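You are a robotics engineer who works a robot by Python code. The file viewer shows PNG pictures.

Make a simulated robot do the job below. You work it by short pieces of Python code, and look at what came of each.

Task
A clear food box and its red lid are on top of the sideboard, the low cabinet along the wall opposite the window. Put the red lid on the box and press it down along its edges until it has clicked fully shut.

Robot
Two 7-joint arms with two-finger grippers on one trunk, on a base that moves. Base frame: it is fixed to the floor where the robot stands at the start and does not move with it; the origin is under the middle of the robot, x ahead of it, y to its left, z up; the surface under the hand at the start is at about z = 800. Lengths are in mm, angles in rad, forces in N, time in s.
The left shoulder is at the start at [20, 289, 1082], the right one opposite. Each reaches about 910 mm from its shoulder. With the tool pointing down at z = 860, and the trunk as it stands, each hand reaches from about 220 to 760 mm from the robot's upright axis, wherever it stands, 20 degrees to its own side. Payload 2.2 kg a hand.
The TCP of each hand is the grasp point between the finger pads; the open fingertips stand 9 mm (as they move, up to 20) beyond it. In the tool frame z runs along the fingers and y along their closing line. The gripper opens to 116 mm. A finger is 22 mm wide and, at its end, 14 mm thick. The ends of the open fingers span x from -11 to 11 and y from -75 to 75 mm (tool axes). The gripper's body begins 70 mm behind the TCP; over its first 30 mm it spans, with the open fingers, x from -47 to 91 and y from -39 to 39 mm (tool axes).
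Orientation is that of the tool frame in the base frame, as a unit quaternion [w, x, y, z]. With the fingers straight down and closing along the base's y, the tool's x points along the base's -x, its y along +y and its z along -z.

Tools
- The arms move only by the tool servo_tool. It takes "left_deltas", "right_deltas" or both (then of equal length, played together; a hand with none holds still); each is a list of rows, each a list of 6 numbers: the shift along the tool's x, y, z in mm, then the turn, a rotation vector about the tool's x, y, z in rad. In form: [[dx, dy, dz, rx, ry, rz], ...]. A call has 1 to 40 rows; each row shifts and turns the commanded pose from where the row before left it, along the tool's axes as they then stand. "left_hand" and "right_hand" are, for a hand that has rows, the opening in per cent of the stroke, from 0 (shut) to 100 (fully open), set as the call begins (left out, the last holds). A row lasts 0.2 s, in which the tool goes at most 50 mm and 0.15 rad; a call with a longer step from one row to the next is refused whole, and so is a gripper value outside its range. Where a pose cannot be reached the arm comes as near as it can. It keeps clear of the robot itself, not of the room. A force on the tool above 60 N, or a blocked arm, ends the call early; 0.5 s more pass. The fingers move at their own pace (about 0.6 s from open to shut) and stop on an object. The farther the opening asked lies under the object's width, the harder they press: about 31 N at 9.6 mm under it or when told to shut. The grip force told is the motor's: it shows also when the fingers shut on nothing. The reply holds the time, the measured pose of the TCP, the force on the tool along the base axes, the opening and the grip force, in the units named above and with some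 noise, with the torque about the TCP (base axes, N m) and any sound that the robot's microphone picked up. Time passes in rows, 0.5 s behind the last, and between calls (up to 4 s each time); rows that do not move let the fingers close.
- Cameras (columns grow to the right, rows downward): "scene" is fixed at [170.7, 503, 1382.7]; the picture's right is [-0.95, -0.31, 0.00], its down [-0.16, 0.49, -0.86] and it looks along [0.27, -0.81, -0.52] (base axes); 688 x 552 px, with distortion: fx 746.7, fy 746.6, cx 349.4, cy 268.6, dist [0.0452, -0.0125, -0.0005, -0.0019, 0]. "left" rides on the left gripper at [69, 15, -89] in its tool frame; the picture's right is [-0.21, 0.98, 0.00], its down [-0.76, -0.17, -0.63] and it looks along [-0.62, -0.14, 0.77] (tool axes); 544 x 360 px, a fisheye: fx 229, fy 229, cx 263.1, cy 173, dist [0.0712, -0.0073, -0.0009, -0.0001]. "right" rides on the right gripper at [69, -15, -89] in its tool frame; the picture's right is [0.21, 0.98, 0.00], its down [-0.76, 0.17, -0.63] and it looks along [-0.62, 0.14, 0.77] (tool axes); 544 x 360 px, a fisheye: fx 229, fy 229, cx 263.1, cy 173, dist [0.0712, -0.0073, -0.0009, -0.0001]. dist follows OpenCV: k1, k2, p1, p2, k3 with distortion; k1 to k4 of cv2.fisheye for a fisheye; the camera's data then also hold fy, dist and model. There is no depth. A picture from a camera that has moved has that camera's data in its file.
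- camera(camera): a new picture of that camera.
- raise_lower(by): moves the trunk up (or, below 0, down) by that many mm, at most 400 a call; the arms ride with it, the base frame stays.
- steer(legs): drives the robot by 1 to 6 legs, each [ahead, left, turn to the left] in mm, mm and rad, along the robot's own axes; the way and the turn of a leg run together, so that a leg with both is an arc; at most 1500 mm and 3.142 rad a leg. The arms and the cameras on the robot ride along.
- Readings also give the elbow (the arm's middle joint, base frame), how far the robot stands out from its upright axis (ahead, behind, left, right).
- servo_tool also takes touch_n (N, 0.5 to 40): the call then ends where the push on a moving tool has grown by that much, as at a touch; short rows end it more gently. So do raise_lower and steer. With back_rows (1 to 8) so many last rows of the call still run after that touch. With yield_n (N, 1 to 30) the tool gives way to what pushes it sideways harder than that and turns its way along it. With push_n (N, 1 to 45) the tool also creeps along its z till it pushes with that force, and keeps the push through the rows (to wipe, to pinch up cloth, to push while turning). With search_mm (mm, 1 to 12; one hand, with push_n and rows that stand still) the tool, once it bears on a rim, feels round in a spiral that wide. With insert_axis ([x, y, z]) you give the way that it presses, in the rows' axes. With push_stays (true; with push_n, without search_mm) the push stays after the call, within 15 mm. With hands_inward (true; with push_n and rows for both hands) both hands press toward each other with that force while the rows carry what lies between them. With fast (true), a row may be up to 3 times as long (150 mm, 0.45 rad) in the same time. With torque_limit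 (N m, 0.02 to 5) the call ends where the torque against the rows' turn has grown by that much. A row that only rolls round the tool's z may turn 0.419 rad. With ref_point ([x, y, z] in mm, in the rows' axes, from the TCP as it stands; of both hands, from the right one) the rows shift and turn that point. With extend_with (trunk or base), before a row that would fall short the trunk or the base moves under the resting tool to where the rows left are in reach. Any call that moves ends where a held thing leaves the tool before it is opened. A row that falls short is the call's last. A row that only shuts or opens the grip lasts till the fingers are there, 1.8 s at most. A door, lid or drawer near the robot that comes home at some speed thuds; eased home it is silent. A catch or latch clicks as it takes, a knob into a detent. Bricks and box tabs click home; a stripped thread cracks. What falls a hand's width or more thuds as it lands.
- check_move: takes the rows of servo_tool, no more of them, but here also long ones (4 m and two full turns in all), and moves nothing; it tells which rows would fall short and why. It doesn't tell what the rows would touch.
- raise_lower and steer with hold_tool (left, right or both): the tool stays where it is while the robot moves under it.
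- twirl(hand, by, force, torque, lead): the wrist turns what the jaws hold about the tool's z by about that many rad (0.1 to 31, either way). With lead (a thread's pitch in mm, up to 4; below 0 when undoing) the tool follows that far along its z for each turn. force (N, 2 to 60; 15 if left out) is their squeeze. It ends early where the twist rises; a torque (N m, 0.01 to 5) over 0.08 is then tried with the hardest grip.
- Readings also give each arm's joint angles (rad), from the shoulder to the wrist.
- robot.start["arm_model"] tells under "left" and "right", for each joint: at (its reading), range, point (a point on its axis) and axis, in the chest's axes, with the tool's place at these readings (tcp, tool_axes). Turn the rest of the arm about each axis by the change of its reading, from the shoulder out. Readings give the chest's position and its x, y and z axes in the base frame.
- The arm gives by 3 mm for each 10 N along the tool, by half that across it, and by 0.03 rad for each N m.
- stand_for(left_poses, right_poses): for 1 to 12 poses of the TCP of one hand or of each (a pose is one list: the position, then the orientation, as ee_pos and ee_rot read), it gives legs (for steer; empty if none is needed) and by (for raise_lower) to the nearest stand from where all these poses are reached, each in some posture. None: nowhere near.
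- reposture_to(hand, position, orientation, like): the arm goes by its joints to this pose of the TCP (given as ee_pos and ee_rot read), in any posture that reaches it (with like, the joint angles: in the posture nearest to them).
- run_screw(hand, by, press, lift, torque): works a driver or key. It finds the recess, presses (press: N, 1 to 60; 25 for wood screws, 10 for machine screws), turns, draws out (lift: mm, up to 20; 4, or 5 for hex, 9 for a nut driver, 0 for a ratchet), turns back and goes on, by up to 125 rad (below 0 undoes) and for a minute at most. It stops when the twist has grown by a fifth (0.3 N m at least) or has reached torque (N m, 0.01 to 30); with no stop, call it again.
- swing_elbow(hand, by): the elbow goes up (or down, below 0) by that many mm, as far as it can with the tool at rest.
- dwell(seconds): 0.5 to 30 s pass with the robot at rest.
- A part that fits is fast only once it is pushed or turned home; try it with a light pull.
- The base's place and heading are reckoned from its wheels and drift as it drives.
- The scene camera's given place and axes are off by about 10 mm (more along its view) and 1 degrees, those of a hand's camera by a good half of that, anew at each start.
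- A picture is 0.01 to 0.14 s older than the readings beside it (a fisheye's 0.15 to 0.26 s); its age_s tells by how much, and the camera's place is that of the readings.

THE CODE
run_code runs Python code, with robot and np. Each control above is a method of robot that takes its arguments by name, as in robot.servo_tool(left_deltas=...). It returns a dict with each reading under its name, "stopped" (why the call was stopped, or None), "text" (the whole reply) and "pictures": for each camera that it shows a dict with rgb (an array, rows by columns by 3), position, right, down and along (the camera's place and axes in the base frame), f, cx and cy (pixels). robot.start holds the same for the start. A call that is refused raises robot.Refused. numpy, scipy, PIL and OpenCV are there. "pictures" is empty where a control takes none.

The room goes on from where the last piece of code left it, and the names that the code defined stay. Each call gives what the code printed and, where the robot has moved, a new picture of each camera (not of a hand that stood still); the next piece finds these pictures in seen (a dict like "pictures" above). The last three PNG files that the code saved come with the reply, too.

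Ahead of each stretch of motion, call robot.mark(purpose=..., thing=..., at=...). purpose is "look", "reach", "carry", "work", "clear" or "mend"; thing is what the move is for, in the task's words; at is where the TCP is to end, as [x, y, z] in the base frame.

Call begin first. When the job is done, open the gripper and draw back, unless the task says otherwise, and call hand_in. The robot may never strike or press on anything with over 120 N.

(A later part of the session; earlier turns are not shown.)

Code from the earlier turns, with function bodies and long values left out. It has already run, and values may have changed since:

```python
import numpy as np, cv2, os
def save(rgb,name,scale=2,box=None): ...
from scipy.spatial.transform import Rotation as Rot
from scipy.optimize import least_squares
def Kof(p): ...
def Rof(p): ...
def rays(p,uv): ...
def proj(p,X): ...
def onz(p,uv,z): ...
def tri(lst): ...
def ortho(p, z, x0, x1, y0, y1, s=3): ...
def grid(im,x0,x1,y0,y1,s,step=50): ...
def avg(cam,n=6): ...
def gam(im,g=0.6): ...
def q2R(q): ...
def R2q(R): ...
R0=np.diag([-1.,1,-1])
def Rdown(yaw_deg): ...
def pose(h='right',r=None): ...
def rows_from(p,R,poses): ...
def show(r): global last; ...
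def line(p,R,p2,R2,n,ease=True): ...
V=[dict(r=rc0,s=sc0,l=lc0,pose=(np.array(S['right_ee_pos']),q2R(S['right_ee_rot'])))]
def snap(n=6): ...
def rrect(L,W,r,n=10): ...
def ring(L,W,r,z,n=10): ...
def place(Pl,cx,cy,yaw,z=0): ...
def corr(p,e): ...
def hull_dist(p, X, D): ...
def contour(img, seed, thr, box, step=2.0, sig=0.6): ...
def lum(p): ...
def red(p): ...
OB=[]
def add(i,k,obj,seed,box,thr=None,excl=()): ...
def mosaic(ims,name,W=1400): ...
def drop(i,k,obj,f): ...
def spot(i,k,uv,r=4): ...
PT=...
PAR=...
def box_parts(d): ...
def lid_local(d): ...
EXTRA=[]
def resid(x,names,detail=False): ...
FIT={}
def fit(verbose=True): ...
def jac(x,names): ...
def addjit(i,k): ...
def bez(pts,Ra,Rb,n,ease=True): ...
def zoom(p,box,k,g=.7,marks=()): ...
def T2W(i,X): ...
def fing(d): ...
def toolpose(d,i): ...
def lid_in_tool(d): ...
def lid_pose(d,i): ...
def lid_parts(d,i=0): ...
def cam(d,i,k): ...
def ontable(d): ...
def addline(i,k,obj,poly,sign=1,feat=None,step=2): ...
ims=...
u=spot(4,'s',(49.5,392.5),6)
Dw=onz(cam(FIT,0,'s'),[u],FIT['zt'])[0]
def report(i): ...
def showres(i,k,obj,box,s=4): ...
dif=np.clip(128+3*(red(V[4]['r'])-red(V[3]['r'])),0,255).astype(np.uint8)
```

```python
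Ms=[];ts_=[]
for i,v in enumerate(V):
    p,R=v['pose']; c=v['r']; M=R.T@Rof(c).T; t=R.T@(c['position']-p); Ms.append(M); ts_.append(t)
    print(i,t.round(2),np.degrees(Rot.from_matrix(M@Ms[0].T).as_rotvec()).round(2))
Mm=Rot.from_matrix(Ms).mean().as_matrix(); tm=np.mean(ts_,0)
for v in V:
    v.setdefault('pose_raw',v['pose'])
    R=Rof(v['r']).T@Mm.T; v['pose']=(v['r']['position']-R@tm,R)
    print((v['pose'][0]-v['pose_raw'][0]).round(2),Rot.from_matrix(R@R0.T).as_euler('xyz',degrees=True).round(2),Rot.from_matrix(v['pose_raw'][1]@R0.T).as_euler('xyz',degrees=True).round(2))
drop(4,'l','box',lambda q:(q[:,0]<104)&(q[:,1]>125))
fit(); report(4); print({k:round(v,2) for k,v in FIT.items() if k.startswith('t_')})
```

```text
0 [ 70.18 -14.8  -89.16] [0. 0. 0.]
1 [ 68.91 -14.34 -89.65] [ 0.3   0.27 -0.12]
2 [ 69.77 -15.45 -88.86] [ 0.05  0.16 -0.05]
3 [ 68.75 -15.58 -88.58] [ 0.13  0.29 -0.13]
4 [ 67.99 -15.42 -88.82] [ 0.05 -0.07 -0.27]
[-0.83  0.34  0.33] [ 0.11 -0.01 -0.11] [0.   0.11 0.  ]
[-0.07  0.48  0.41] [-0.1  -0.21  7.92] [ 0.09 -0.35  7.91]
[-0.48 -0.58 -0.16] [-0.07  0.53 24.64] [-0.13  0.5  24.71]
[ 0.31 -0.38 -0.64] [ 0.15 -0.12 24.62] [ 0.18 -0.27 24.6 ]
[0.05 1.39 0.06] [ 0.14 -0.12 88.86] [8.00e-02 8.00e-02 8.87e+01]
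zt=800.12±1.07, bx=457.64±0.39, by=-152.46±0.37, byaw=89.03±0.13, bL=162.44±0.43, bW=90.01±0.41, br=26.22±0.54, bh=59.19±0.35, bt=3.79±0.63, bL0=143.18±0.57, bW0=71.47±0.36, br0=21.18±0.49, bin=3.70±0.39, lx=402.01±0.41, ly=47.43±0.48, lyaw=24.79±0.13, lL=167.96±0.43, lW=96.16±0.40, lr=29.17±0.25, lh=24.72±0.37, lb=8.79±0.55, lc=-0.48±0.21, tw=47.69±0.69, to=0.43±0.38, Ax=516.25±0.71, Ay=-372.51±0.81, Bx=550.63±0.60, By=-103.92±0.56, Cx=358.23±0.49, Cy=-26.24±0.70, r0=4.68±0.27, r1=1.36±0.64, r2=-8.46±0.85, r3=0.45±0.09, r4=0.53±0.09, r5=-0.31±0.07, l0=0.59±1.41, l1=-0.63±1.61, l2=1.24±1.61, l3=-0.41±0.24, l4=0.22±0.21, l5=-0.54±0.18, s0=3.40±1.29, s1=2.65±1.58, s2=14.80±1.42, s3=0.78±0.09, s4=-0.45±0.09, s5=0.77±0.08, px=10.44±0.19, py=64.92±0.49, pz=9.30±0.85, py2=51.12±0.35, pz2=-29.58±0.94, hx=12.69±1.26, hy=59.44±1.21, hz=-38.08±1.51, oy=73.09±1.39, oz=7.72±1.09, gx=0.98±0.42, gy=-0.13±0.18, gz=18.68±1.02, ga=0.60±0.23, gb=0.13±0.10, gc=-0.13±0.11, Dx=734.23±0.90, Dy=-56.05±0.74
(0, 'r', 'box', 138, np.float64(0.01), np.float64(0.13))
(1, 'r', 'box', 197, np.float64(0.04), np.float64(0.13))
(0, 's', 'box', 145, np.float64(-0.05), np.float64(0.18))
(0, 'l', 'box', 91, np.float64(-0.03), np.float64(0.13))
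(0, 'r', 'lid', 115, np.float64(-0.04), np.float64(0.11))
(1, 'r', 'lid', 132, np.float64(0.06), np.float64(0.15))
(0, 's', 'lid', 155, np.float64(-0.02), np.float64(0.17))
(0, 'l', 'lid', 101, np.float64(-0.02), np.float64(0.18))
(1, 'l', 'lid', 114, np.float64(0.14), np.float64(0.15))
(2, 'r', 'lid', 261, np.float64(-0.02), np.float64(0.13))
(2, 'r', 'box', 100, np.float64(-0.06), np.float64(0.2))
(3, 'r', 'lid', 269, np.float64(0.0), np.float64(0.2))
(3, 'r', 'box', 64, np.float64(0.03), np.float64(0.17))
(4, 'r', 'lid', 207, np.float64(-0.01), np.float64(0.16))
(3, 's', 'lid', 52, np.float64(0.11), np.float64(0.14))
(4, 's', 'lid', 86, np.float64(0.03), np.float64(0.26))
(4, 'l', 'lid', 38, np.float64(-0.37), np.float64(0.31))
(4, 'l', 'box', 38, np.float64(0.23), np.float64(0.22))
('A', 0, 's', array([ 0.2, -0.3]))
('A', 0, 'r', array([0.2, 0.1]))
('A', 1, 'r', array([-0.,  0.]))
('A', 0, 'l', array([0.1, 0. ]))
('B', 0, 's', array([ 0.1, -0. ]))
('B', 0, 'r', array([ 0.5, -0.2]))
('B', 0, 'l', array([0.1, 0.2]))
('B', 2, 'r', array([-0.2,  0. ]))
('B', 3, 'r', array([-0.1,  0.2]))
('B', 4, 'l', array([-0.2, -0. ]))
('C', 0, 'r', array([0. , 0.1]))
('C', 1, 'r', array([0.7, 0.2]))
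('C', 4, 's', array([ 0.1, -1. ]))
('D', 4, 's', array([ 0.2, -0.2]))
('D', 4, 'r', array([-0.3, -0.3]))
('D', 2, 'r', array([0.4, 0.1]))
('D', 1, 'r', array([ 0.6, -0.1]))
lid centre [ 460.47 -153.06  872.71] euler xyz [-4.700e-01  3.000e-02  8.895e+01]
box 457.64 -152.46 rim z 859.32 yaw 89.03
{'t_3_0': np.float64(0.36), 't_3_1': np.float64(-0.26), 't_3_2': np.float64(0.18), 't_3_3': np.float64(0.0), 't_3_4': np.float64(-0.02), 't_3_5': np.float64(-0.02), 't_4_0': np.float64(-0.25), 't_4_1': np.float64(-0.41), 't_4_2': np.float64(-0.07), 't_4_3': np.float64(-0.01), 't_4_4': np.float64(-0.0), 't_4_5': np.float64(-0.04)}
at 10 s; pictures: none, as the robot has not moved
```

```python
p,R=V[4]['pose']
R2=Rot.from_euler('z',0.1,degrees=True).as_matrix()@R
r=robot.servo_tool(right_deltas=rows_from(p,R,line(p,R,p+[-2.9,0.8,-10],R2,2,False))); show(r)
def snap(n=6):
    v=dict(r=avg('right',n),s=avg('scene',n),l=avg('left',n),pose_raw=pose())
    R=Rof(v['r']).T@Mm.T; v['pose']=(v['r']['position']-R@tm,R); V.append(v); print('view',len(V)-1,v['pose'][0].round(2)); return v
v=snap()
def quick(i,dz0=0):
    # lid pose from the scene picture alone (x,y,yaw free; height and tilt from the arm)
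    o=[o for o in OB if o[:3]==(i,'s','lid')][0]; pc=cam(FIT,0,'s'); D=rays(pc,o[3]); p,R=lid_pose(FIT,i); L=lid_local(FIT)
    def f(x):
        Rr=Rot.from_euler('z',x[3],degrees=True).as_matrix()@R
        return np.r_[np.min([hull_dist(pc,X@Rr.T+p+x[:3],D) for X in L],0)/.5,x[2]/.3,x[3]/.2]
    s=least_squares(f,np.zeros(4),loss='soft_l1',diff_step=None,jac=lambda x:np.array([(f(x+1e-2*e)-f(x))/1e-2 for e in np.eye(4)]).T)
    print('arm says',p.round(2),'scene says',(p+s.x[:3]).round(2),'yaw',round(Rot.from_matrix(R).as_euler('xyz',degrees=True)[2]+s.x[3],2),'rms',np.std(s.fun[:-2]*.5).round(2))
im=add(5,'s','lid',(270,345),(220,272,358,400),thr=35,excl=[(272,270,346,292),(272,270,330,306),(305,285,348,352),(300,280,325,316),(245,300,264,325),(346,270,360,328)])
quick(4); quick(5); report(5)
mosaic([zoom(v['s'],(215,270,365,435),6),im],'a.png',1500)
```

```text
time: 11.1
left_ee_pos: [456.6, 205.4, 1072.6]
left_ee_rot: [-0.002, -0.001, 1.0, 0.001]
left_ft_force: [0.7, -0.4, 0.9]
left_moment: [0.03, -0.02, -0.04]
left_finger_gap: 114.4
left_gripper_force: 0.0
left_joint angles: [2.834, 0.056, 0.283, 1.805, -0.157, -1.058, 0.332]
left_elbow: [158.4, 298.3, 1418.2]
right_ee_pos: [457.0, -152.1, 882.7]
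right_ee_rot: [0.0, -0.702, 0.712, 0.001]
right_ft_force: [0.2, -0.3, -0.5]
right_moment: [-0.02, -0.03, 0.01]
right_finger_gap: 96.8
right_gripper_force: 28.6
right_joint angles: [2.222, 0.363, 0.78, 1.916, -1.066, -0.949, -0.421]
right_elbow: [311.1, -399.3, 1275.5]
right joints allow a turn about the tool's z of: [4.189, -2.618]
trunk travel left (down, up): [-225.0, 265.0]
robot x, y, heading: [1.2, -5.2, 0.001]
stands out: [522.0, 274.0, 359.0, 474.0]
chest position: [4.6, -0.7, 1080.9]
chest axes: [[1.0, 0.0, -0.0039], [0.0, 1.0, 0.0003], [0.0039, -0.0003, 1.0]]
view 5 [ 457.02 -152.56  882.01]
arm says [ 460.47 -153.06  872.71] scene says [ 460.4  -153.01  872.7 ] yaw 89.04 rms 0.25
arm says [ 457.08 -153.49  863.33] scene says [ 457.62 -153.25  863.33] yaw 89.49 rms 0.26
lid centre [ 457.08 -153.49  863.33] euler xyz [-4.300e-01 -1.000e-02  8.938e+01]
box 457.64 -152.46 rim z 859.32 yaw 89.03
at 11 s; pictures: scene, right, a.png
```

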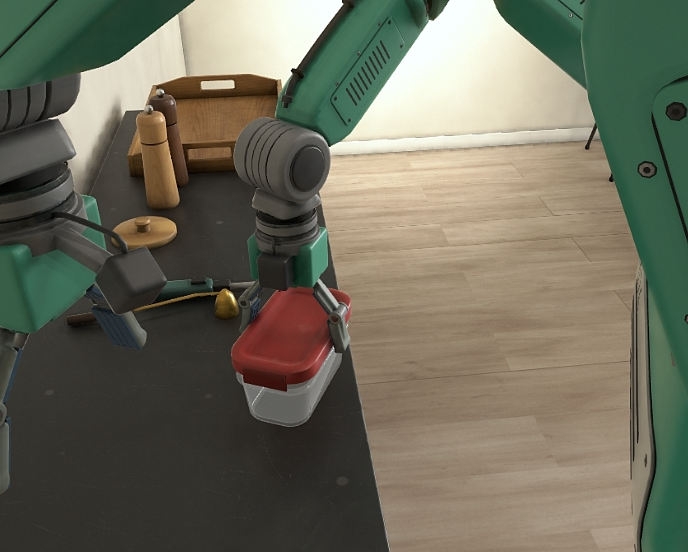

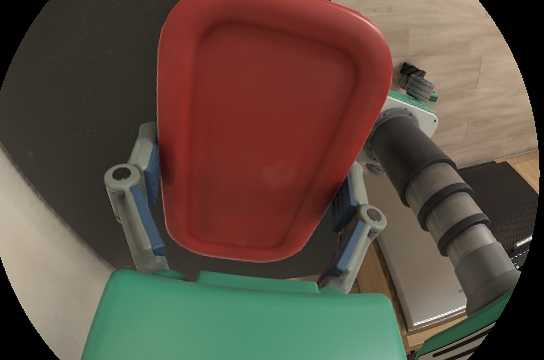

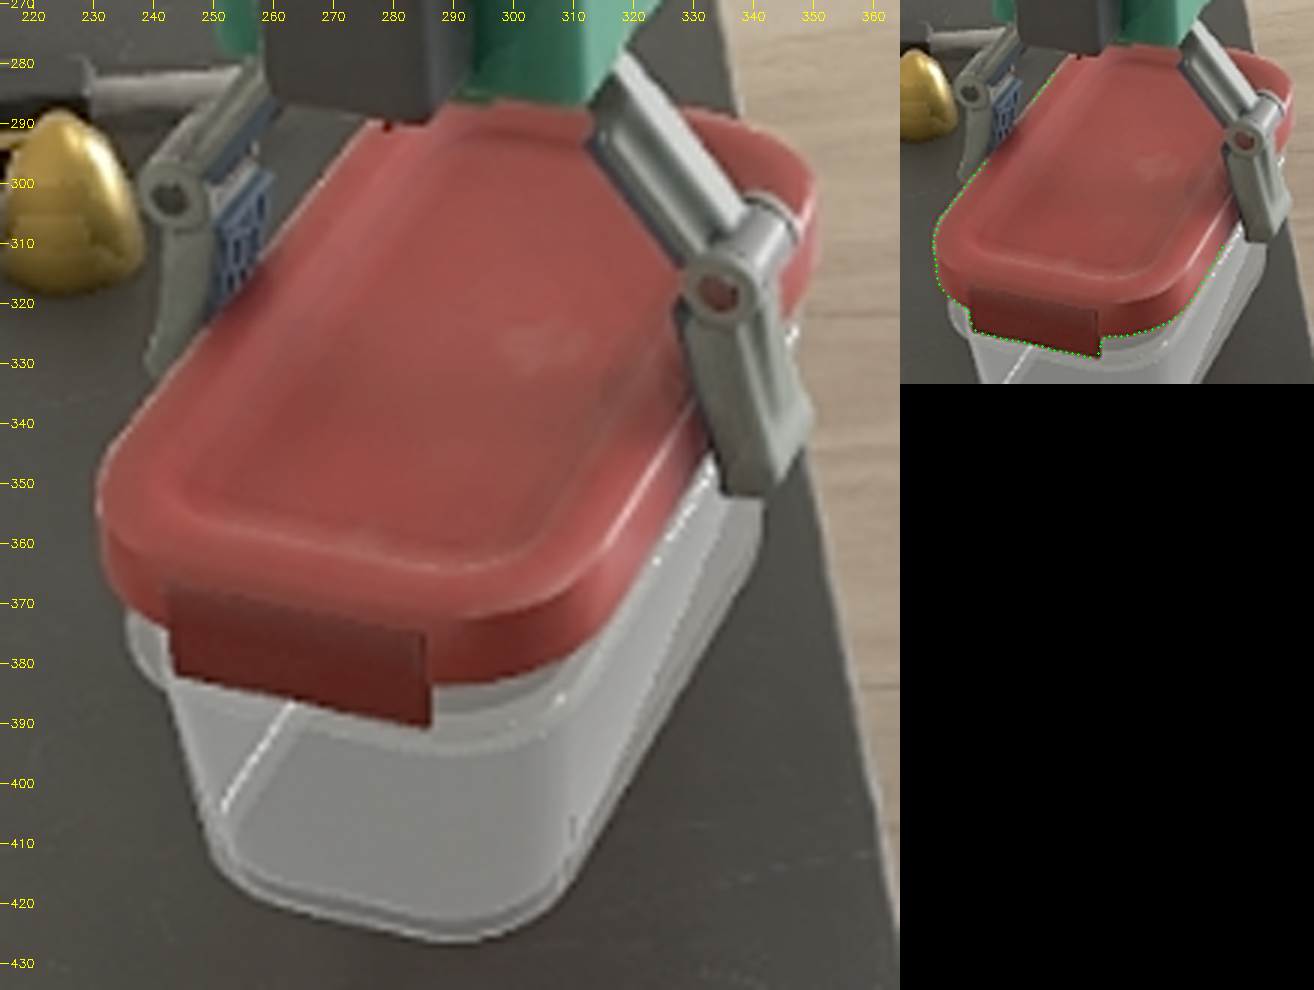

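```python
p,R=V[5]['pose']
R2=Rot.from_euler('z',-0.35,degrees=True).as_matrix()@R
ps=[(p+[0.1,0.7,-2],R2)]+[(p+[0.1,0.7,-2-2.5*k],R2) for k in range(1,11)]
r=robot.servo_tool(right_deltas=rows_from(p,R,ps),touch_n=4); show(r)
v=snap(); report(6)
mosaic([zoom(v['s'],(215,270,365,435),6)],'a.png',1500)
mosaic([zoom(v['l'],(10,60,140,180),8,.6)],'b.png',1500)
```

```text
time: 12.9
left_ee_pos: [456.6, 205.6, 1072.6]
left_ee_rot: [-0.002, -0.001, 1.0, 0.001]
left_ft_force: [0.8, 0.3, -0.9]
left_moment: [0.01, -0.02, -0.01]
left_finger_gap: 114.4
left_gripper_force: 0.0
left_joint angles: [2.834, 0.056, 0.283, 1.805, -0.157, -1.058, 0.332]
left_elbow: [158.4, 298.3, 1418.2]
right_ee_pos: [458.0, -153.3, 869.5]
right_ee_rot: [-0.001, -0.7, 0.714, 0.003]
right_ft_force: [0.1, 0.1, 0.8]
right_moment: [0.04, 0.0, -0.03]
right_finger_gap: 96.8
right_gripper_force: 28.8
right_joint angles: [2.206, 0.353, 0.761, 1.915, -1.08, -0.922, -0.405]
right_elbow: [312.7, -394.5, 1270.4]
right joints allow a turn about the tool's z of: [4.014, -2.618]
trunk travel left (down, up): [-226.0, 264.0]
robot x, y, heading: [1.2, -5.2, 0.001]
stands out: [522.0, 274.0, 359.0, 470.0]
chest position: [4.5, -0.6, 1080.9]
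chest axes: [[1.0, 0.0, -0.0038], [0.0, 1.0, 0.0002], [0.0038, -0.0002, 1.0]]
stopped in row 7 (right hand): the force on the tool changed by as much as was asked; the commanded pose now lies on the row's line, as far along as the tool got
view 6 [ 457.45 -152.23  869.73]
lid centre [ 457.49 -153.16  851.05] euler xyz [-4.200e-01 -3.000e-02  8.894e+01]
box 457.64 -152.46 rim z 859.32 yaw 89.03
at 13 s; pictures: scene, right, a.png, b.png
```

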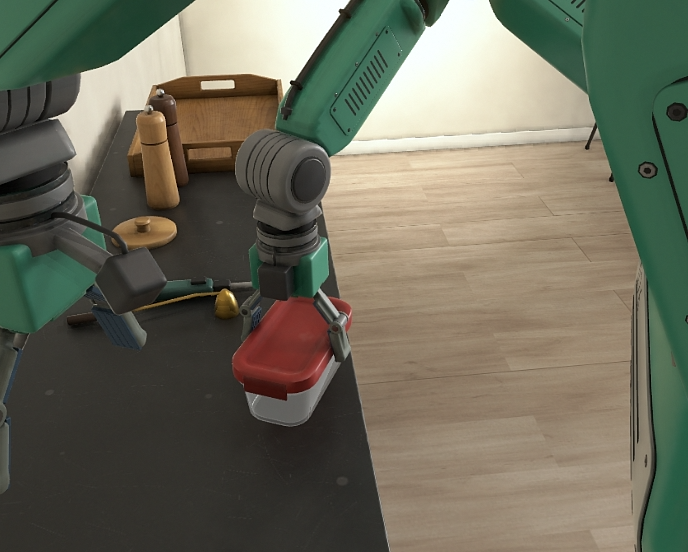

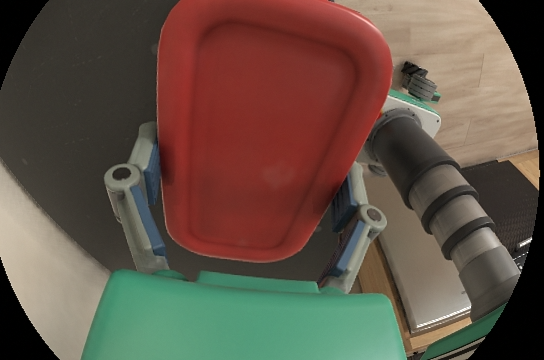

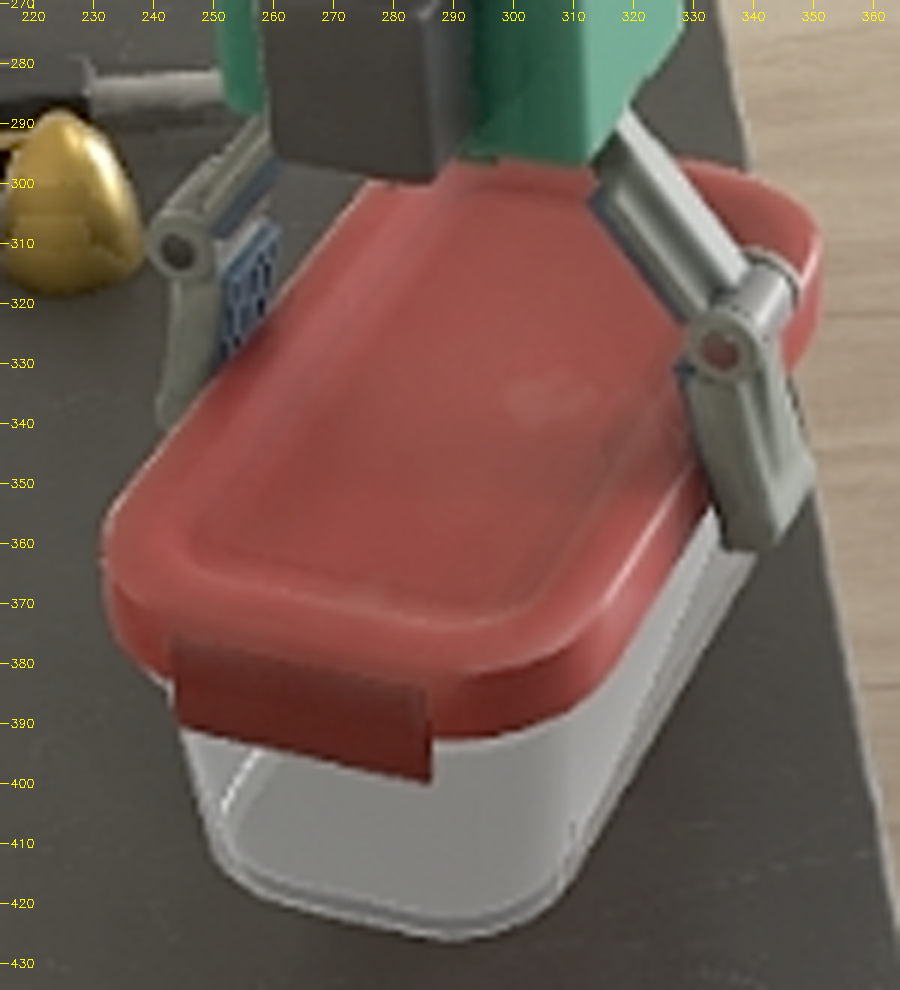

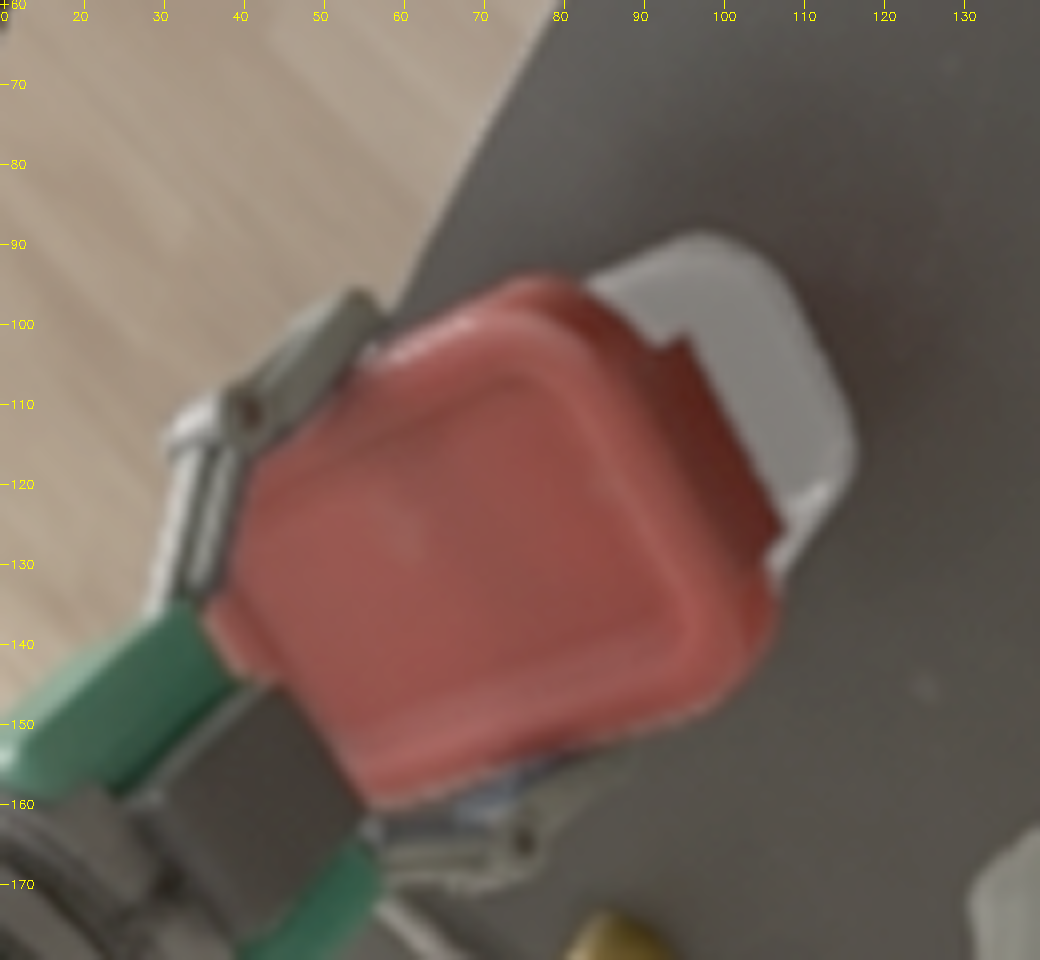

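```python
def lidfit(i,keys=('r','s'),x0=None,prior=None):
    p,R=lid_pose(FIT,i) if x0 is None else x0; L=lid_local(FIT); ob=[]
    for o in OB:
        if o[0]==i and o[2]=='lid' and o[1] in keys:
            pc=cam(FIT,i,o[1]); ob.append((pc,rays(pc,o[3])))
    def f(x):
        Rr=Rot.from_rotvec(np.radians(x[3:])).as_matrix()@R
        return np.concatenate([np.min([hull_dist(pc,X@Rr.T+p+x[:3],D) for X in L],0)/.5 for pc,D in ob]+[x/(prior if prior is not None else 10)])
    s=least_squares(f,np.zeros(6),loss='soft_l1',jac=lambda x:np.array([(f(x+1e-2*e)-f(x))/1e-2 for e in np.eye(6)]).T)
    Rr=Rot.from_rotvec(np.radians(s.x[3:])).as_matrix()@R; pp=p+s.x[:3]
    print(i,keys,'lid',pp.round(2),Rot.from_matrix(Rr).as_euler('xyz',degrees=True).round(2),'rms',np.std(s.fun[:-6]*.5).round(2),'sd',np.sqrt(np.diag(np.linalg.inv(s.jac.T@s.jac))).round(2))
    print('   skirt bottom z at +y end, -y end, -x side, +x side',(np.array([[84,0,9],[-84,0,9],[0,48,9],[0,-48,9]])@Rr.T+pp)[:,2].round(1))
    return pp,Rr
ims=[add(6,'r','lid',(260,100),(145,0,400,270),thr=45,excl=[(150,135,175,190),(325,175,355,220),(320,0,400,105)]),
add(6,'s','lid',(270,355),(220,282,358,410),thr=35,excl=[(272,270,346,302),(272,270,330,316),(305,285,348,362),(300,280,325,326),(245,310,264,335),(346,270,360,338)])]
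add(5,'r','lid',(260,100),(145,0,400,270),thr=45,excl=[(150,135,175,190),(325,175,355,220),(320,0,400,105)])
for i in(5,6):
    lidfit(i,('r',)); lidfit(i)
a=zoom(V[5]['s'],(235,385,325,435),7); b=zoom(V[6]['s'],(235,385,325,435),7)
mosaic([a,b,np.clip(128+2*(b.astype(int)-a),0,255).astype(np.uint8)],'a.png')
```

```text
5 ('r',) lid [ 457.04 -153.45  863.36] [-5.500e-01  4.000e-02  8.936e+01] rms 0.97 sd [0.03 0.15 0.06 0.06 0.17 0.05]
   skirt bottom z at +y end, -y end, -x side, +x side [872.3 872.4 871.9 872.8]
5 ('r', 's') lid [ 457.1  -153.34  863.31] [-1.800e-01  3.000e-02  8.928e+01] rms 0.84 sd [0.03 0.09 0.05 0.05 0.13 0.04]
   skirt bottom z at +y end, -y end, -x side, +x side [872.3 872.4 872.2 872.5]
6 ('r',) lid [ 457.45 -153.05  851.12] [-4.900e-01  5.000e-02  8.889e+01] rms 0.95 sd [0.03 0.15 0.06 0.07 0.17 0.05]
   skirt bottom z at +y end, -y end, -x side, +x side [860.  860.2 859.7 860.5]
6 ('r', 's') lid [ 457.42 -153.18  851.11] [-4.300e-01 -1.000e-02  8.892e+01] rms 0.83 sd [0.03 0.08 0.05 0.05 0.13 0.04]
   skirt bottom z at +y end, -y end, -x side, +x side [860.1 860.1 859.8 860.5]
at 13 s; pictures: a.png
```

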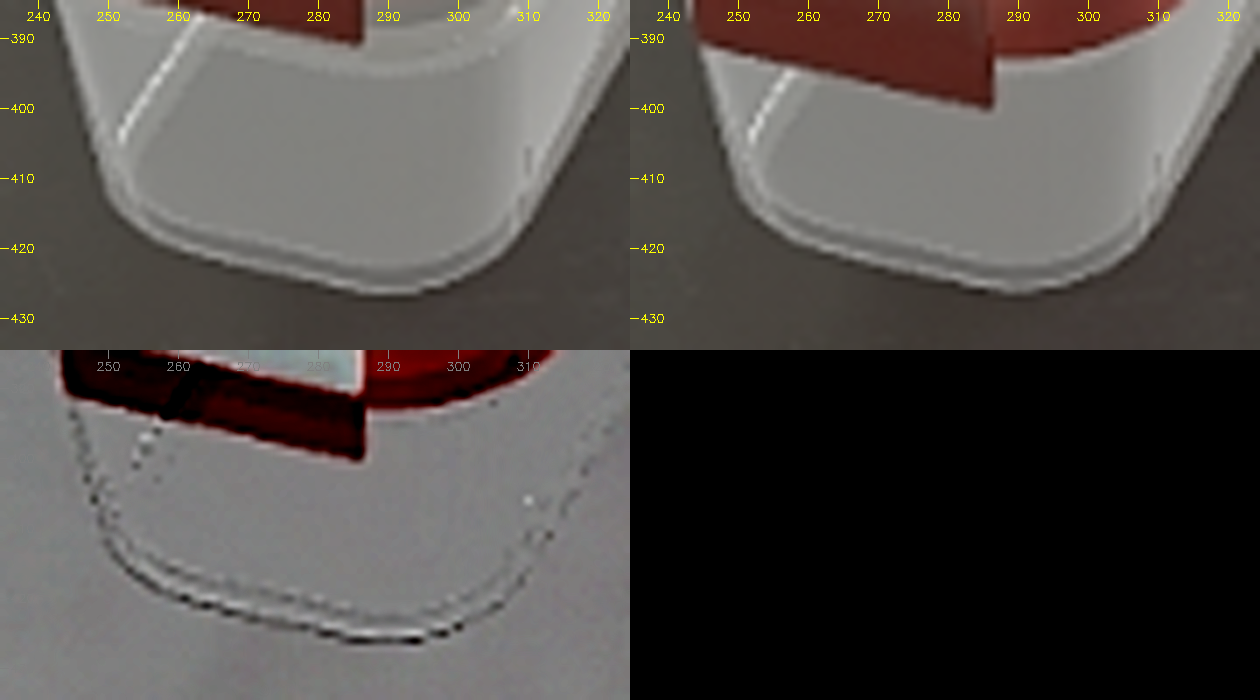

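```python
now=avg('right',4)
mosaic([zoom(V[5]['r'],(145,190,345,290),3),zoom(V[6]['r'],(145,190,345,290),3),zoom(seen['right'],(145,190,345,290),3),zoom(now,(145,190,345,290),3)],'a.png')
mosaic([showres(5,'r','lid',(145,0,400,275),3),showres(6,'r','lid',(145,0,400,275),3)],'b.png',1600)
```

```text
at 13 s; pictures: a.png, b.png
```

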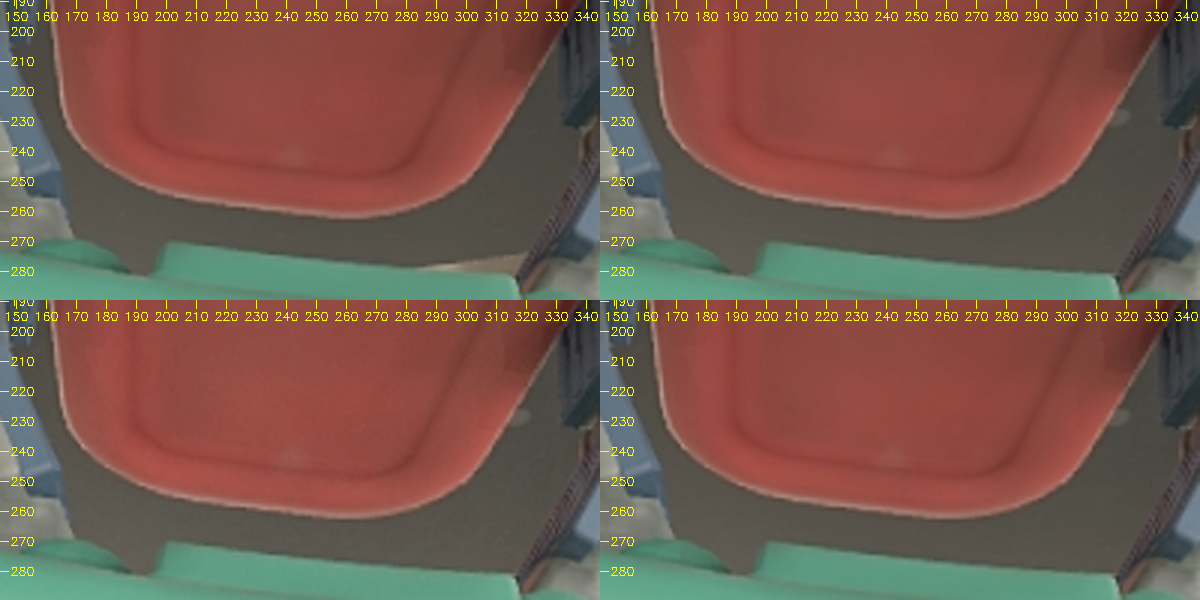

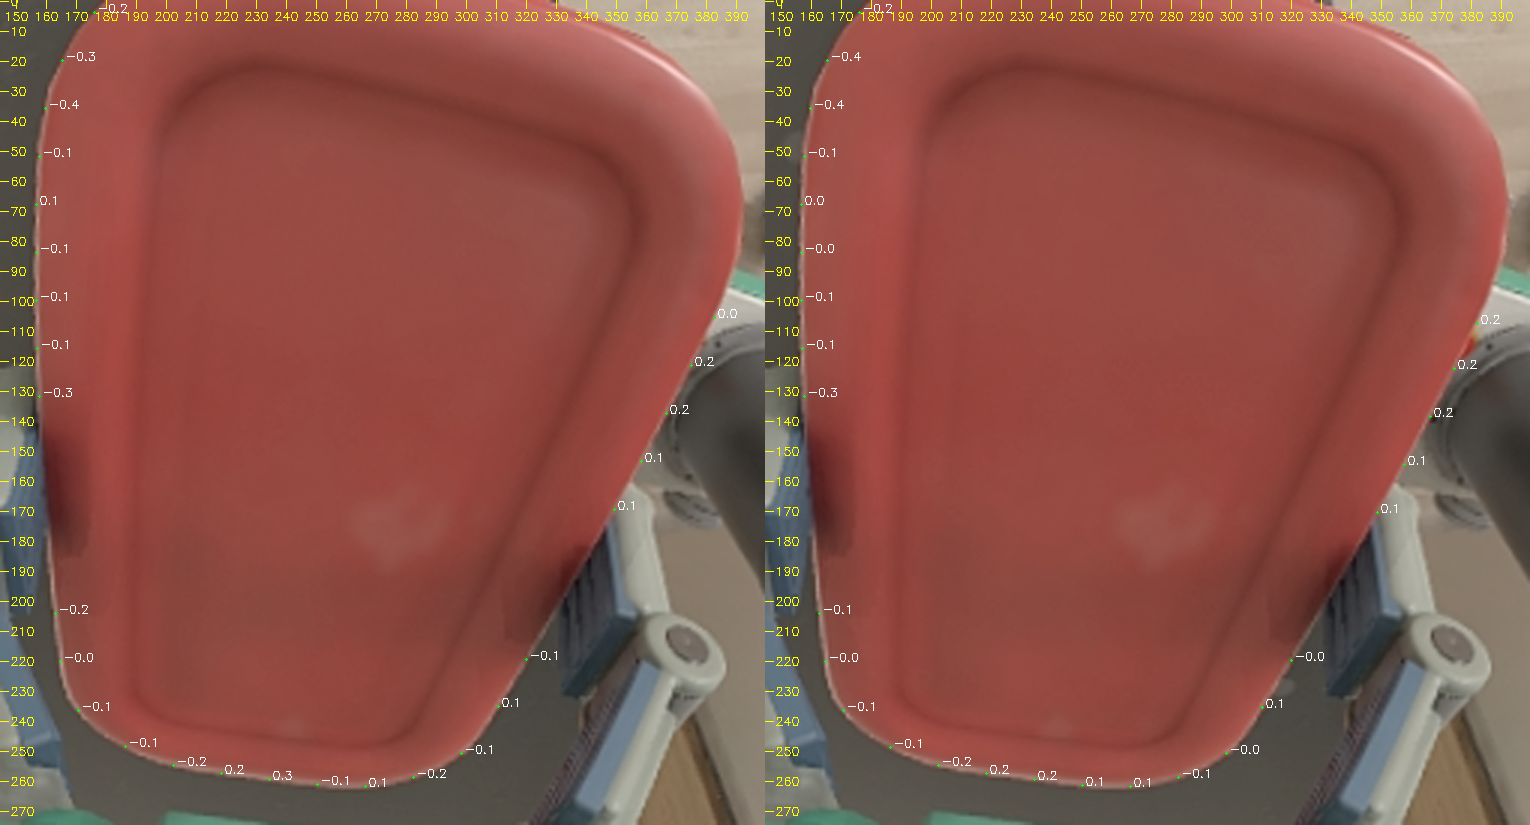

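```python
robot.mark(purpose='work',thing='red lid',at=[457.5,-153,863])
r=robot.servo_tool(right_deltas=[[0]*6]*5,push_n=12,push_stays=True); show(r)
v=snap(); report(7)
mosaic([zoom(v['s'],(215,270,365,435),6)],'a.png',1500)
```

```text
time: 14.1
left_ee_pos: [456.7, 205.4, 1072.3]
left_ee_rot: [-0.002, -0.001, 1.0, 0.001]
left_ft_force: [0.3, 0.2, 0.7]
left_mean force: [-0.22, -0.1, -0.08]
left_moment: [0.01, -0.02, 0.01]
left_finger_gap: 114.4
left_gripper_force: 0.0
left_joint angles: [2.833, 0.056, 0.283, 1.805, -0.157, -1.058, 0.332]
left_elbow: [158.4, 298.3, 1418.2]
right_ee_pos: [457.7, -153.2, 859.8]
right_ee_rot: [-0.001, -0.7, 0.714, 0.004]
right_ft_force: [-0.8, -0.6, 11.1]
right_mean force: [0.21, -0.69, 5.11]
right_still pressing with: 12
right_moment: [0.02, 0.21, 0.03]
right_finger_gap: 96.8
right_gripper_force: 29.0
right_joint angles: [2.187, 0.342, 0.75, 1.908, -1.089, -0.902, -0.405]
right_elbow: [322.7, -395.3, 1268.7]
right joints allow a turn about the tool's z of: [4.014, -2.618]
trunk travel left (down, up): [-226.0, 264.0]
robot x, y, heading: [1.2, -5.2, 0.001]
stands out: [522.0, 274.0, 360.0, 467.0]
chest position: [4.1, 0.1, 1080.6]
chest axes: [[1.0, 0.0, -0.0029], [0.0, 1.0, 0.0001], [0.0029, -0.0001, 1.0]]
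heard: snap
view 7 [ 456.87 -151.81  859.66]
lid centre [ 456.85 -152.71  840.98] euler xyz [-0.23 -0.1  88.93]
box 457.64 -152.46 rim z 859.32 yaw 89.03
at 14 s; pictures: scene, right, a.png
```

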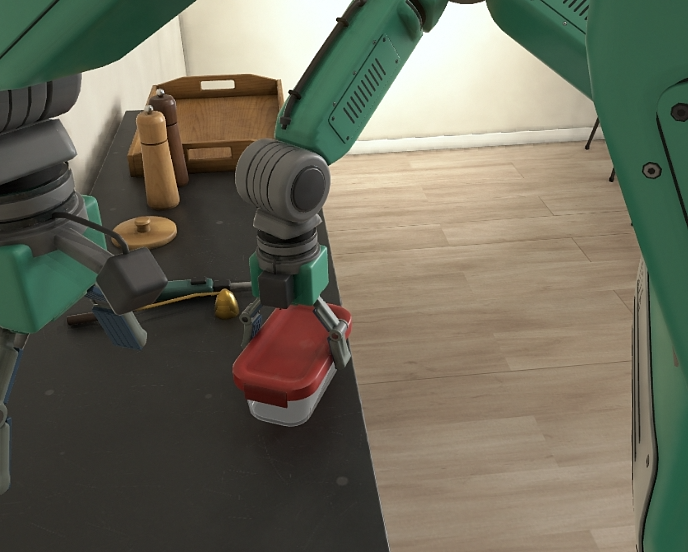

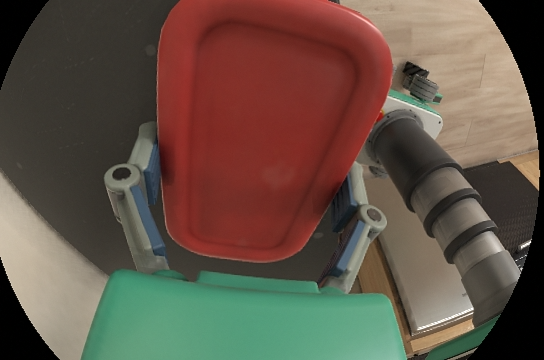

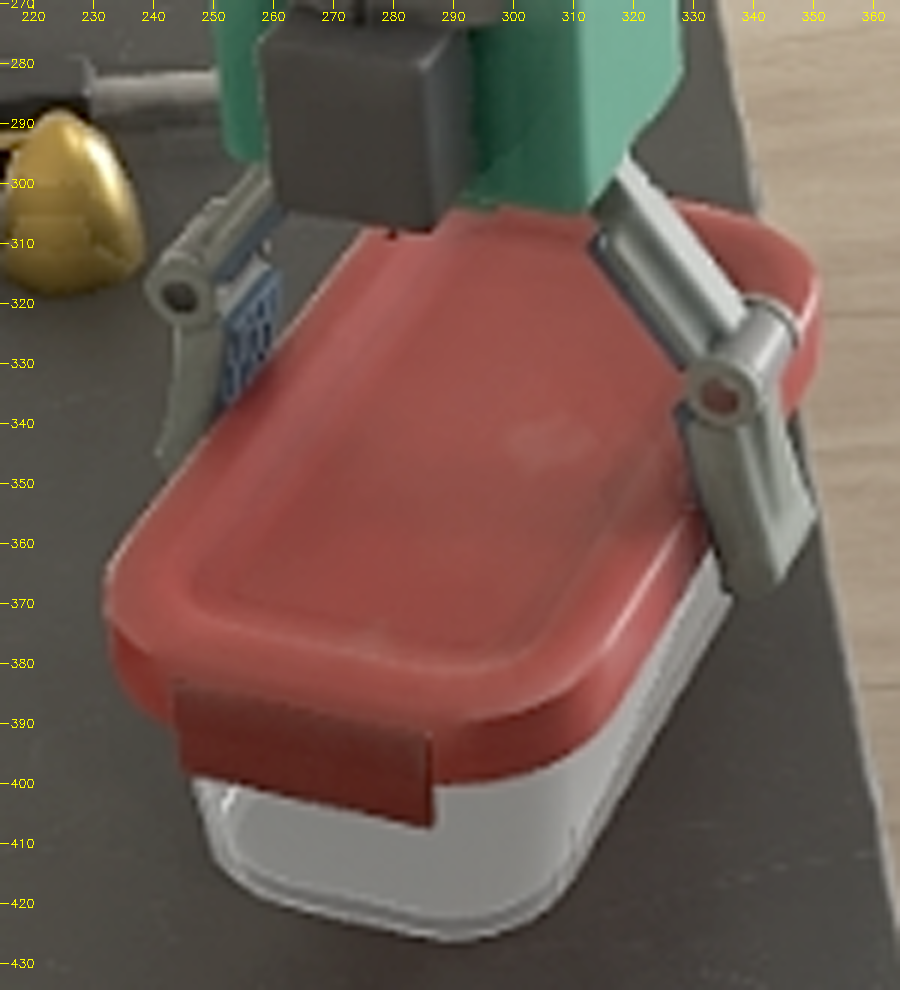

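```python
robot.mark(purpose='work',thing='red lid',at=[457.5,-153,857])
r=robot.servo_tool(right_deltas=[[0]*6]*5,push_n=30,push_stays=True); show(r)
v=snap(); report(8)
for i in(7,8):
    add(i,'r','lid',(260,100),(145,0,400,270),thr=45,excl=[(150,135,175,190),(325,175,355,220),(320,0,400,135)])
    im=add(i,'s','lid',(270,360),(220,290,358,418),thr=35,excl=[(272,270,346,312),(272,270,330,326),(305,285,348,372),(300,280,325,336),(245,317,264,345),(346,270,360,348)])
    lidfit(i)
mosaic([zoom(v['s'],(215,270,365,435),6),im],'a.png',1500)
```

```text
time: 15.3
left_ee_pos: [454.8, 204.8, 1073.2]
left_ee_rot: [-0.001, -0.001, 1.0, 0.001]
left_ft_force: [0.5, -0.3, 0.3]
left_mean force: [-0.24, 0.29, 0.05]
left_moment: [-0.03, -0.02, -0.01]
left_finger_gap: 114.4
left_gripper_force: 0.1
left_joint angles: [2.829, 0.056, 0.283, 1.801, -0.157, -1.059, 0.332]
left_elbow: [158.7, 300.5, 1420.9]
right_ee_pos: [457.7, -153.0, 859.8]
right_ee_rot: [-0.001, -0.7, 0.714, 0.004]
right_ft_force: [-0.3, -4.0, 29.5]
right_mean force: [-1.32, -3.58, 25.86]
right_still pressing with: 30
right_moment: [-0.04, 0.39, 0.04]
right_finger_gap: 96.8
right_gripper_force: 28.7
right_joint angles: [2.183, 0.34, 0.75, 1.901, -1.084, -0.904, -0.41]
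right_elbow: [321.2, -389.6, 1264.5]
right joints allow a turn about the tool's z of: [4.014, -2.618]
trunk travel left (down, up): [-226.0, 264.0]
robot x, y, heading: [1.1, -5.2, 0.001]
stands out: [523.0, 274.0, 359.0, 466.0]
chest position: [0.2, 0.1, 1081.7]
chest axes: [[1.0, 0.0, -0.001], [0.0, 1.0, 0.0001], [0.001, -0.0001, 1.0]]
view 8 [ 456.85 -151.6   859.58]
lid centre [ 456.84 -152.5   840.9 ] euler xyz [-0.22 -0.1  88.93]
box 457.64 -152.46 rim z 859.32 yaw 89.03
7 ('r', 's') lid [ 456.86 -152.68  840.96] [ 5.000e-02 -1.600e-01  8.883e+01] rms 0.55 sd [0.03 0.09 0.06 0.06 0.14 0.05]
   skirt bottom z at +y end, -y end, -x side, +x side [850.2 849.7 850.  849.9]
8 ('r', 's') lid [ 456.85 -152.45  840.87] [ 0.1  -0.16 88.81] rms 1.03 sd [0.03 0.09 0.06 0.06 0.14 0.05]
   skirt bottom z at +y end, -y end, -x side, +x side [850.1 849.6 850.  849.8]
at 15 s; pictures: scene, a.png
```

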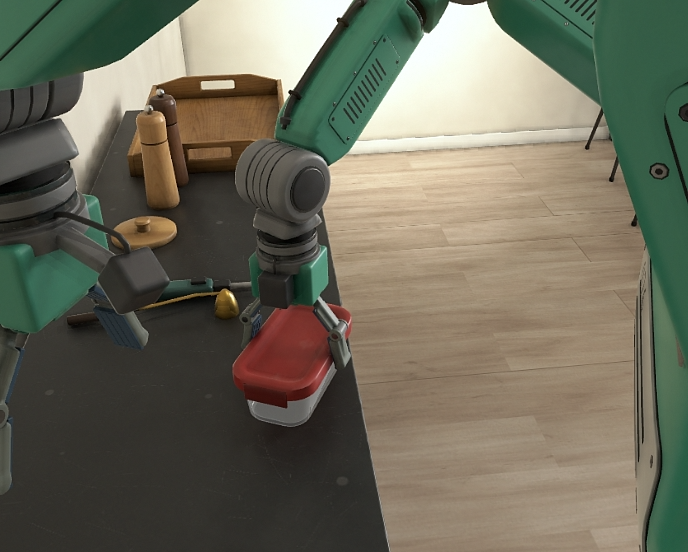

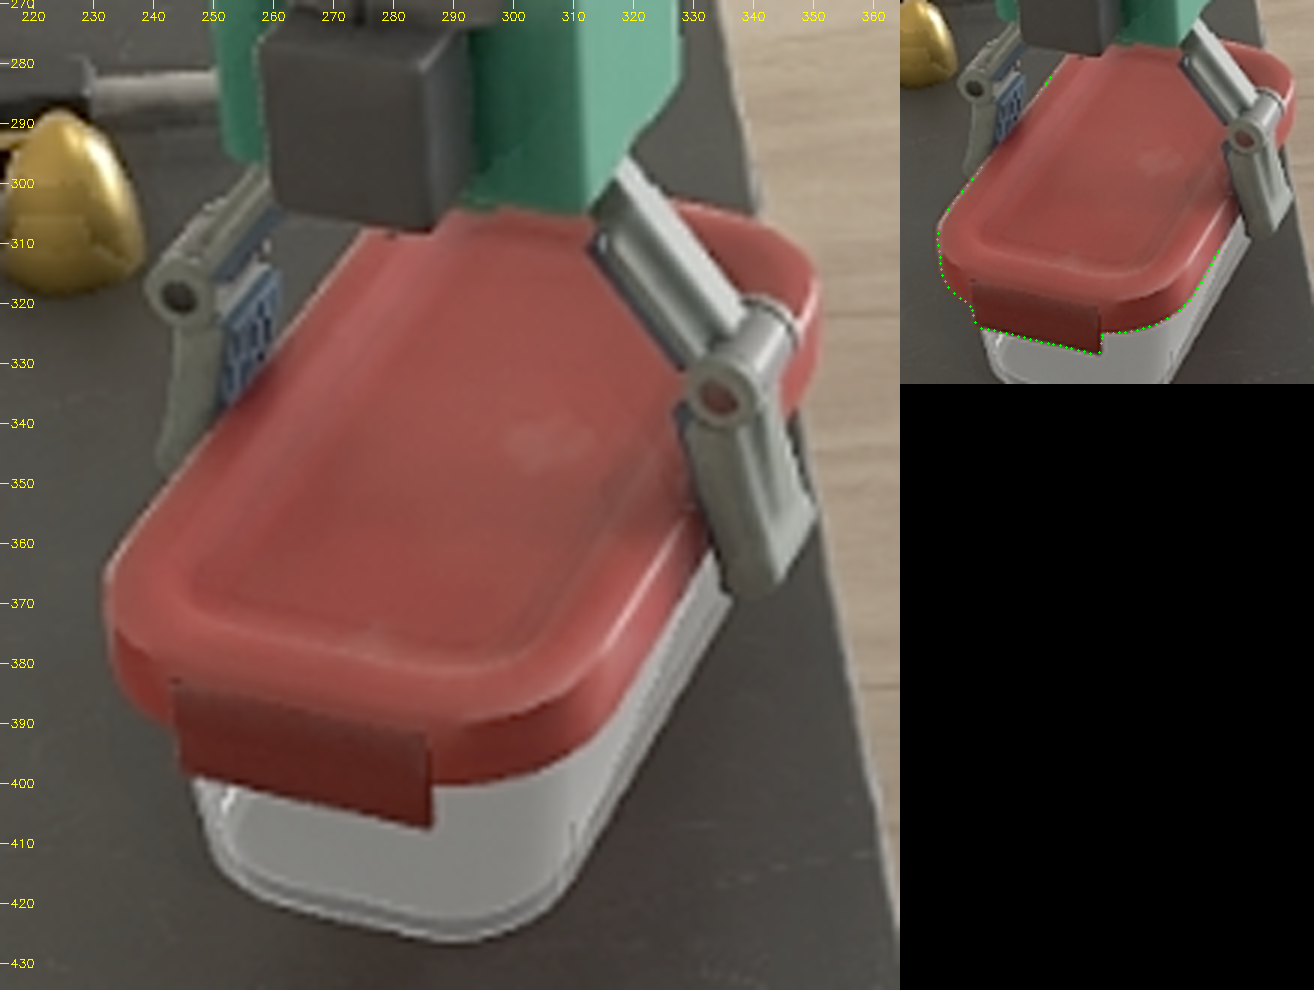

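```python
robot.mark(purpose='work',thing='red lid',at=[457.5,-153,864])
r=robot.servo_tool(right_deltas=[[0,0,-3,0,0,0]]*3+[[0]*6]*3); show(r)
v=snap(); report(9)
a=zoom(V[8]['s'],(225,350,345,435),5); b=zoom(V[9]['s'],(225,350,345,435),5)
mosaic([a,b,np.clip(128+2*(b.astype(int)-a),0,255).astype(np.uint8)],'a.png')
```

```text
time: 16.6
left_ee_pos: [457.2, 204.2, 1073.2]
left_ee_rot: [-0.002, -0.001, 1.0, 0.001]
left_ft_force: [-0.3, 0.9, 0.4]
left_mean force: [0.01, 0.4, -0.21]
left_moment: [0.03, 0.0, -0.01]
left_finger_gap: 114.4
left_gripper_force: 0.1
left_joint angles: [2.833, 0.056, 0.283, 1.805, -0.157, -1.059, 0.332]
left_elbow: [155.9, 297.5, 1417.5]
right_ee_pos: [457.6, -152.8, 860.0]
right_ee_rot: [-0.001, -0.7, 0.714, 0.002]
right_ft_force: [1.0, -0.4, 7.9]
right_mean force: [1.03, -0.29, 9.04]
right_moment: [0.09, 0.28, 0.03]
right_finger_gap: 96.8
right_gripper_force: 28.8
right_joint angles: [2.194, 0.339, 0.745, 1.911, -1.086, -0.897, -0.403]
right_elbow: [319.6, -389.0, 1268.8]
right joints allow a turn about the tool's z of: [4.014, -2.618]
trunk travel left (down, up): [-226.0, 264.0]
robot x, y, heading: [1.3, -5.2, 0.001]
stands out: [522.0, 274.0, 360.0, 465.0]
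chest position: [3.8, -0.5, 1081.3]
chest axes: [[1.0, 0.0, -0.0032], [0.0, 1.0, 0.0], [0.0032, 0.0, 1.0]]
view 9 [ 456.74 -151.44  859.81]
lid centre [ 456.77 -152.35  841.13] euler xyz [-3.600e-01 -8.000e-02  8.895e+01]
box 457.64 -152.46 rim z 859.32 yaw 89.03
at 17 s; pictures: scene, a.png
```

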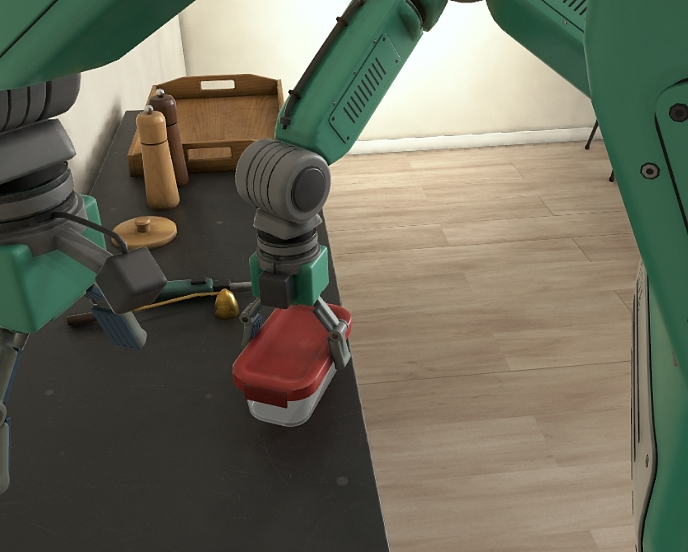

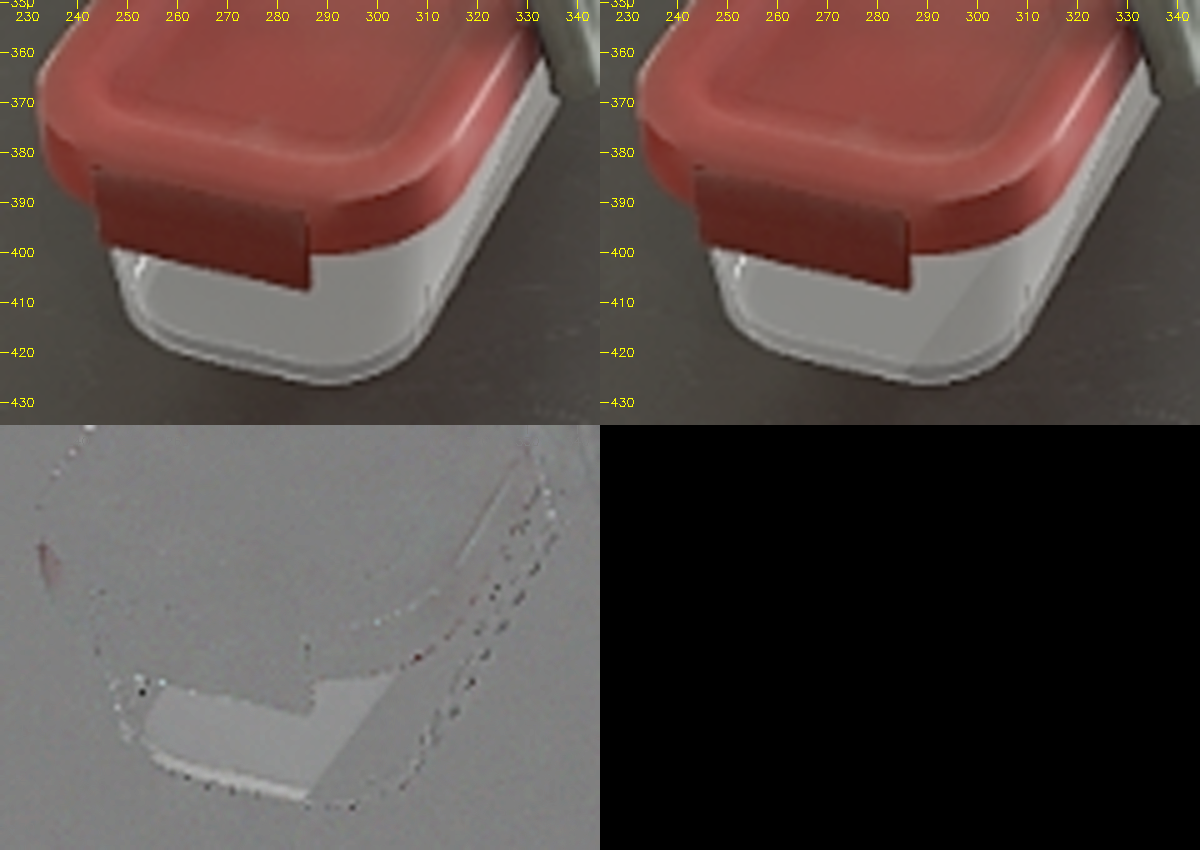

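```python
r=robot.servo_tool(right_deltas=[[0,0,-4,0,0,0]]*2+[[0]*6]*3); show(r)
v=snap(); report(10)
a=zoom(V[9]['s'],(225,350,345,435),5); b=zoom(V[10]['s'],(225,350,345,435),5)
mosaic([a,b,np.clip(128+2*(b.astype(int)-a),0,255).astype(np.uint8)],'a.png')
```

```text
time: 17.7
left_ee_pos: [457.4, 204.0, 1073.1]
left_ee_rot: [-0.002, -0.001, 1.0, 0.001]
left_ft_force: [0.3, 0.9, -0.2]
left_mean force: [-0.09, -0.06, 0.09]
left_moment: [0.03, 0.03, -0.01]
left_finger_gap: 114.4
left_gripper_force: 0.0
left_joint angles: [2.834, 0.056, 0.283, 1.805, -0.157, -1.058, 0.332]
left_elbow: [155.9, 297.5, 1417.5]
right_ee_pos: [457.6, -152.6, 863.5]
right_ee_rot: [0.001, -0.7, 0.714, -0.001]
right_ft_force: [0.2, -0.1, -0.5]
right_mean force: [-0.36, 0.22, -1.12]
right_moment: [0.03, 0.02, -0.01]
right_finger_gap: 96.8
right_gripper_force: 28.5
right_joint angles: [2.206, 0.337, 0.744, 1.918, -1.086, -0.899, -0.4]
right_elbow: [318.1, -389.1, 1270.4]
right joints allow a turn about the tool's z of: [4.014, -2.618]
trunk travel left (down, up): [-226.0, 264.0]
robot x, y, heading: [1.2, -5.2, 0.001]
stands out: [523.0, 274.0, 360.0, 465.0]
chest position: [3.5, 0.2, 1082.3]
chest axes: [[1.0, 0.0, -0.004], [0.0, 1.0, 0.0002], [0.004, -0.0002, 1.0]]
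view 10 [ 457.32 -153.22  864.93]
lid centre [ 457.46 -154.21  846.25] euler xyz [-0.71  0.16 88.91]
box 457.64 -152.46 rim z 859.32 yaw 89.03
at 18 s; pictures: scene, right, a.png
```

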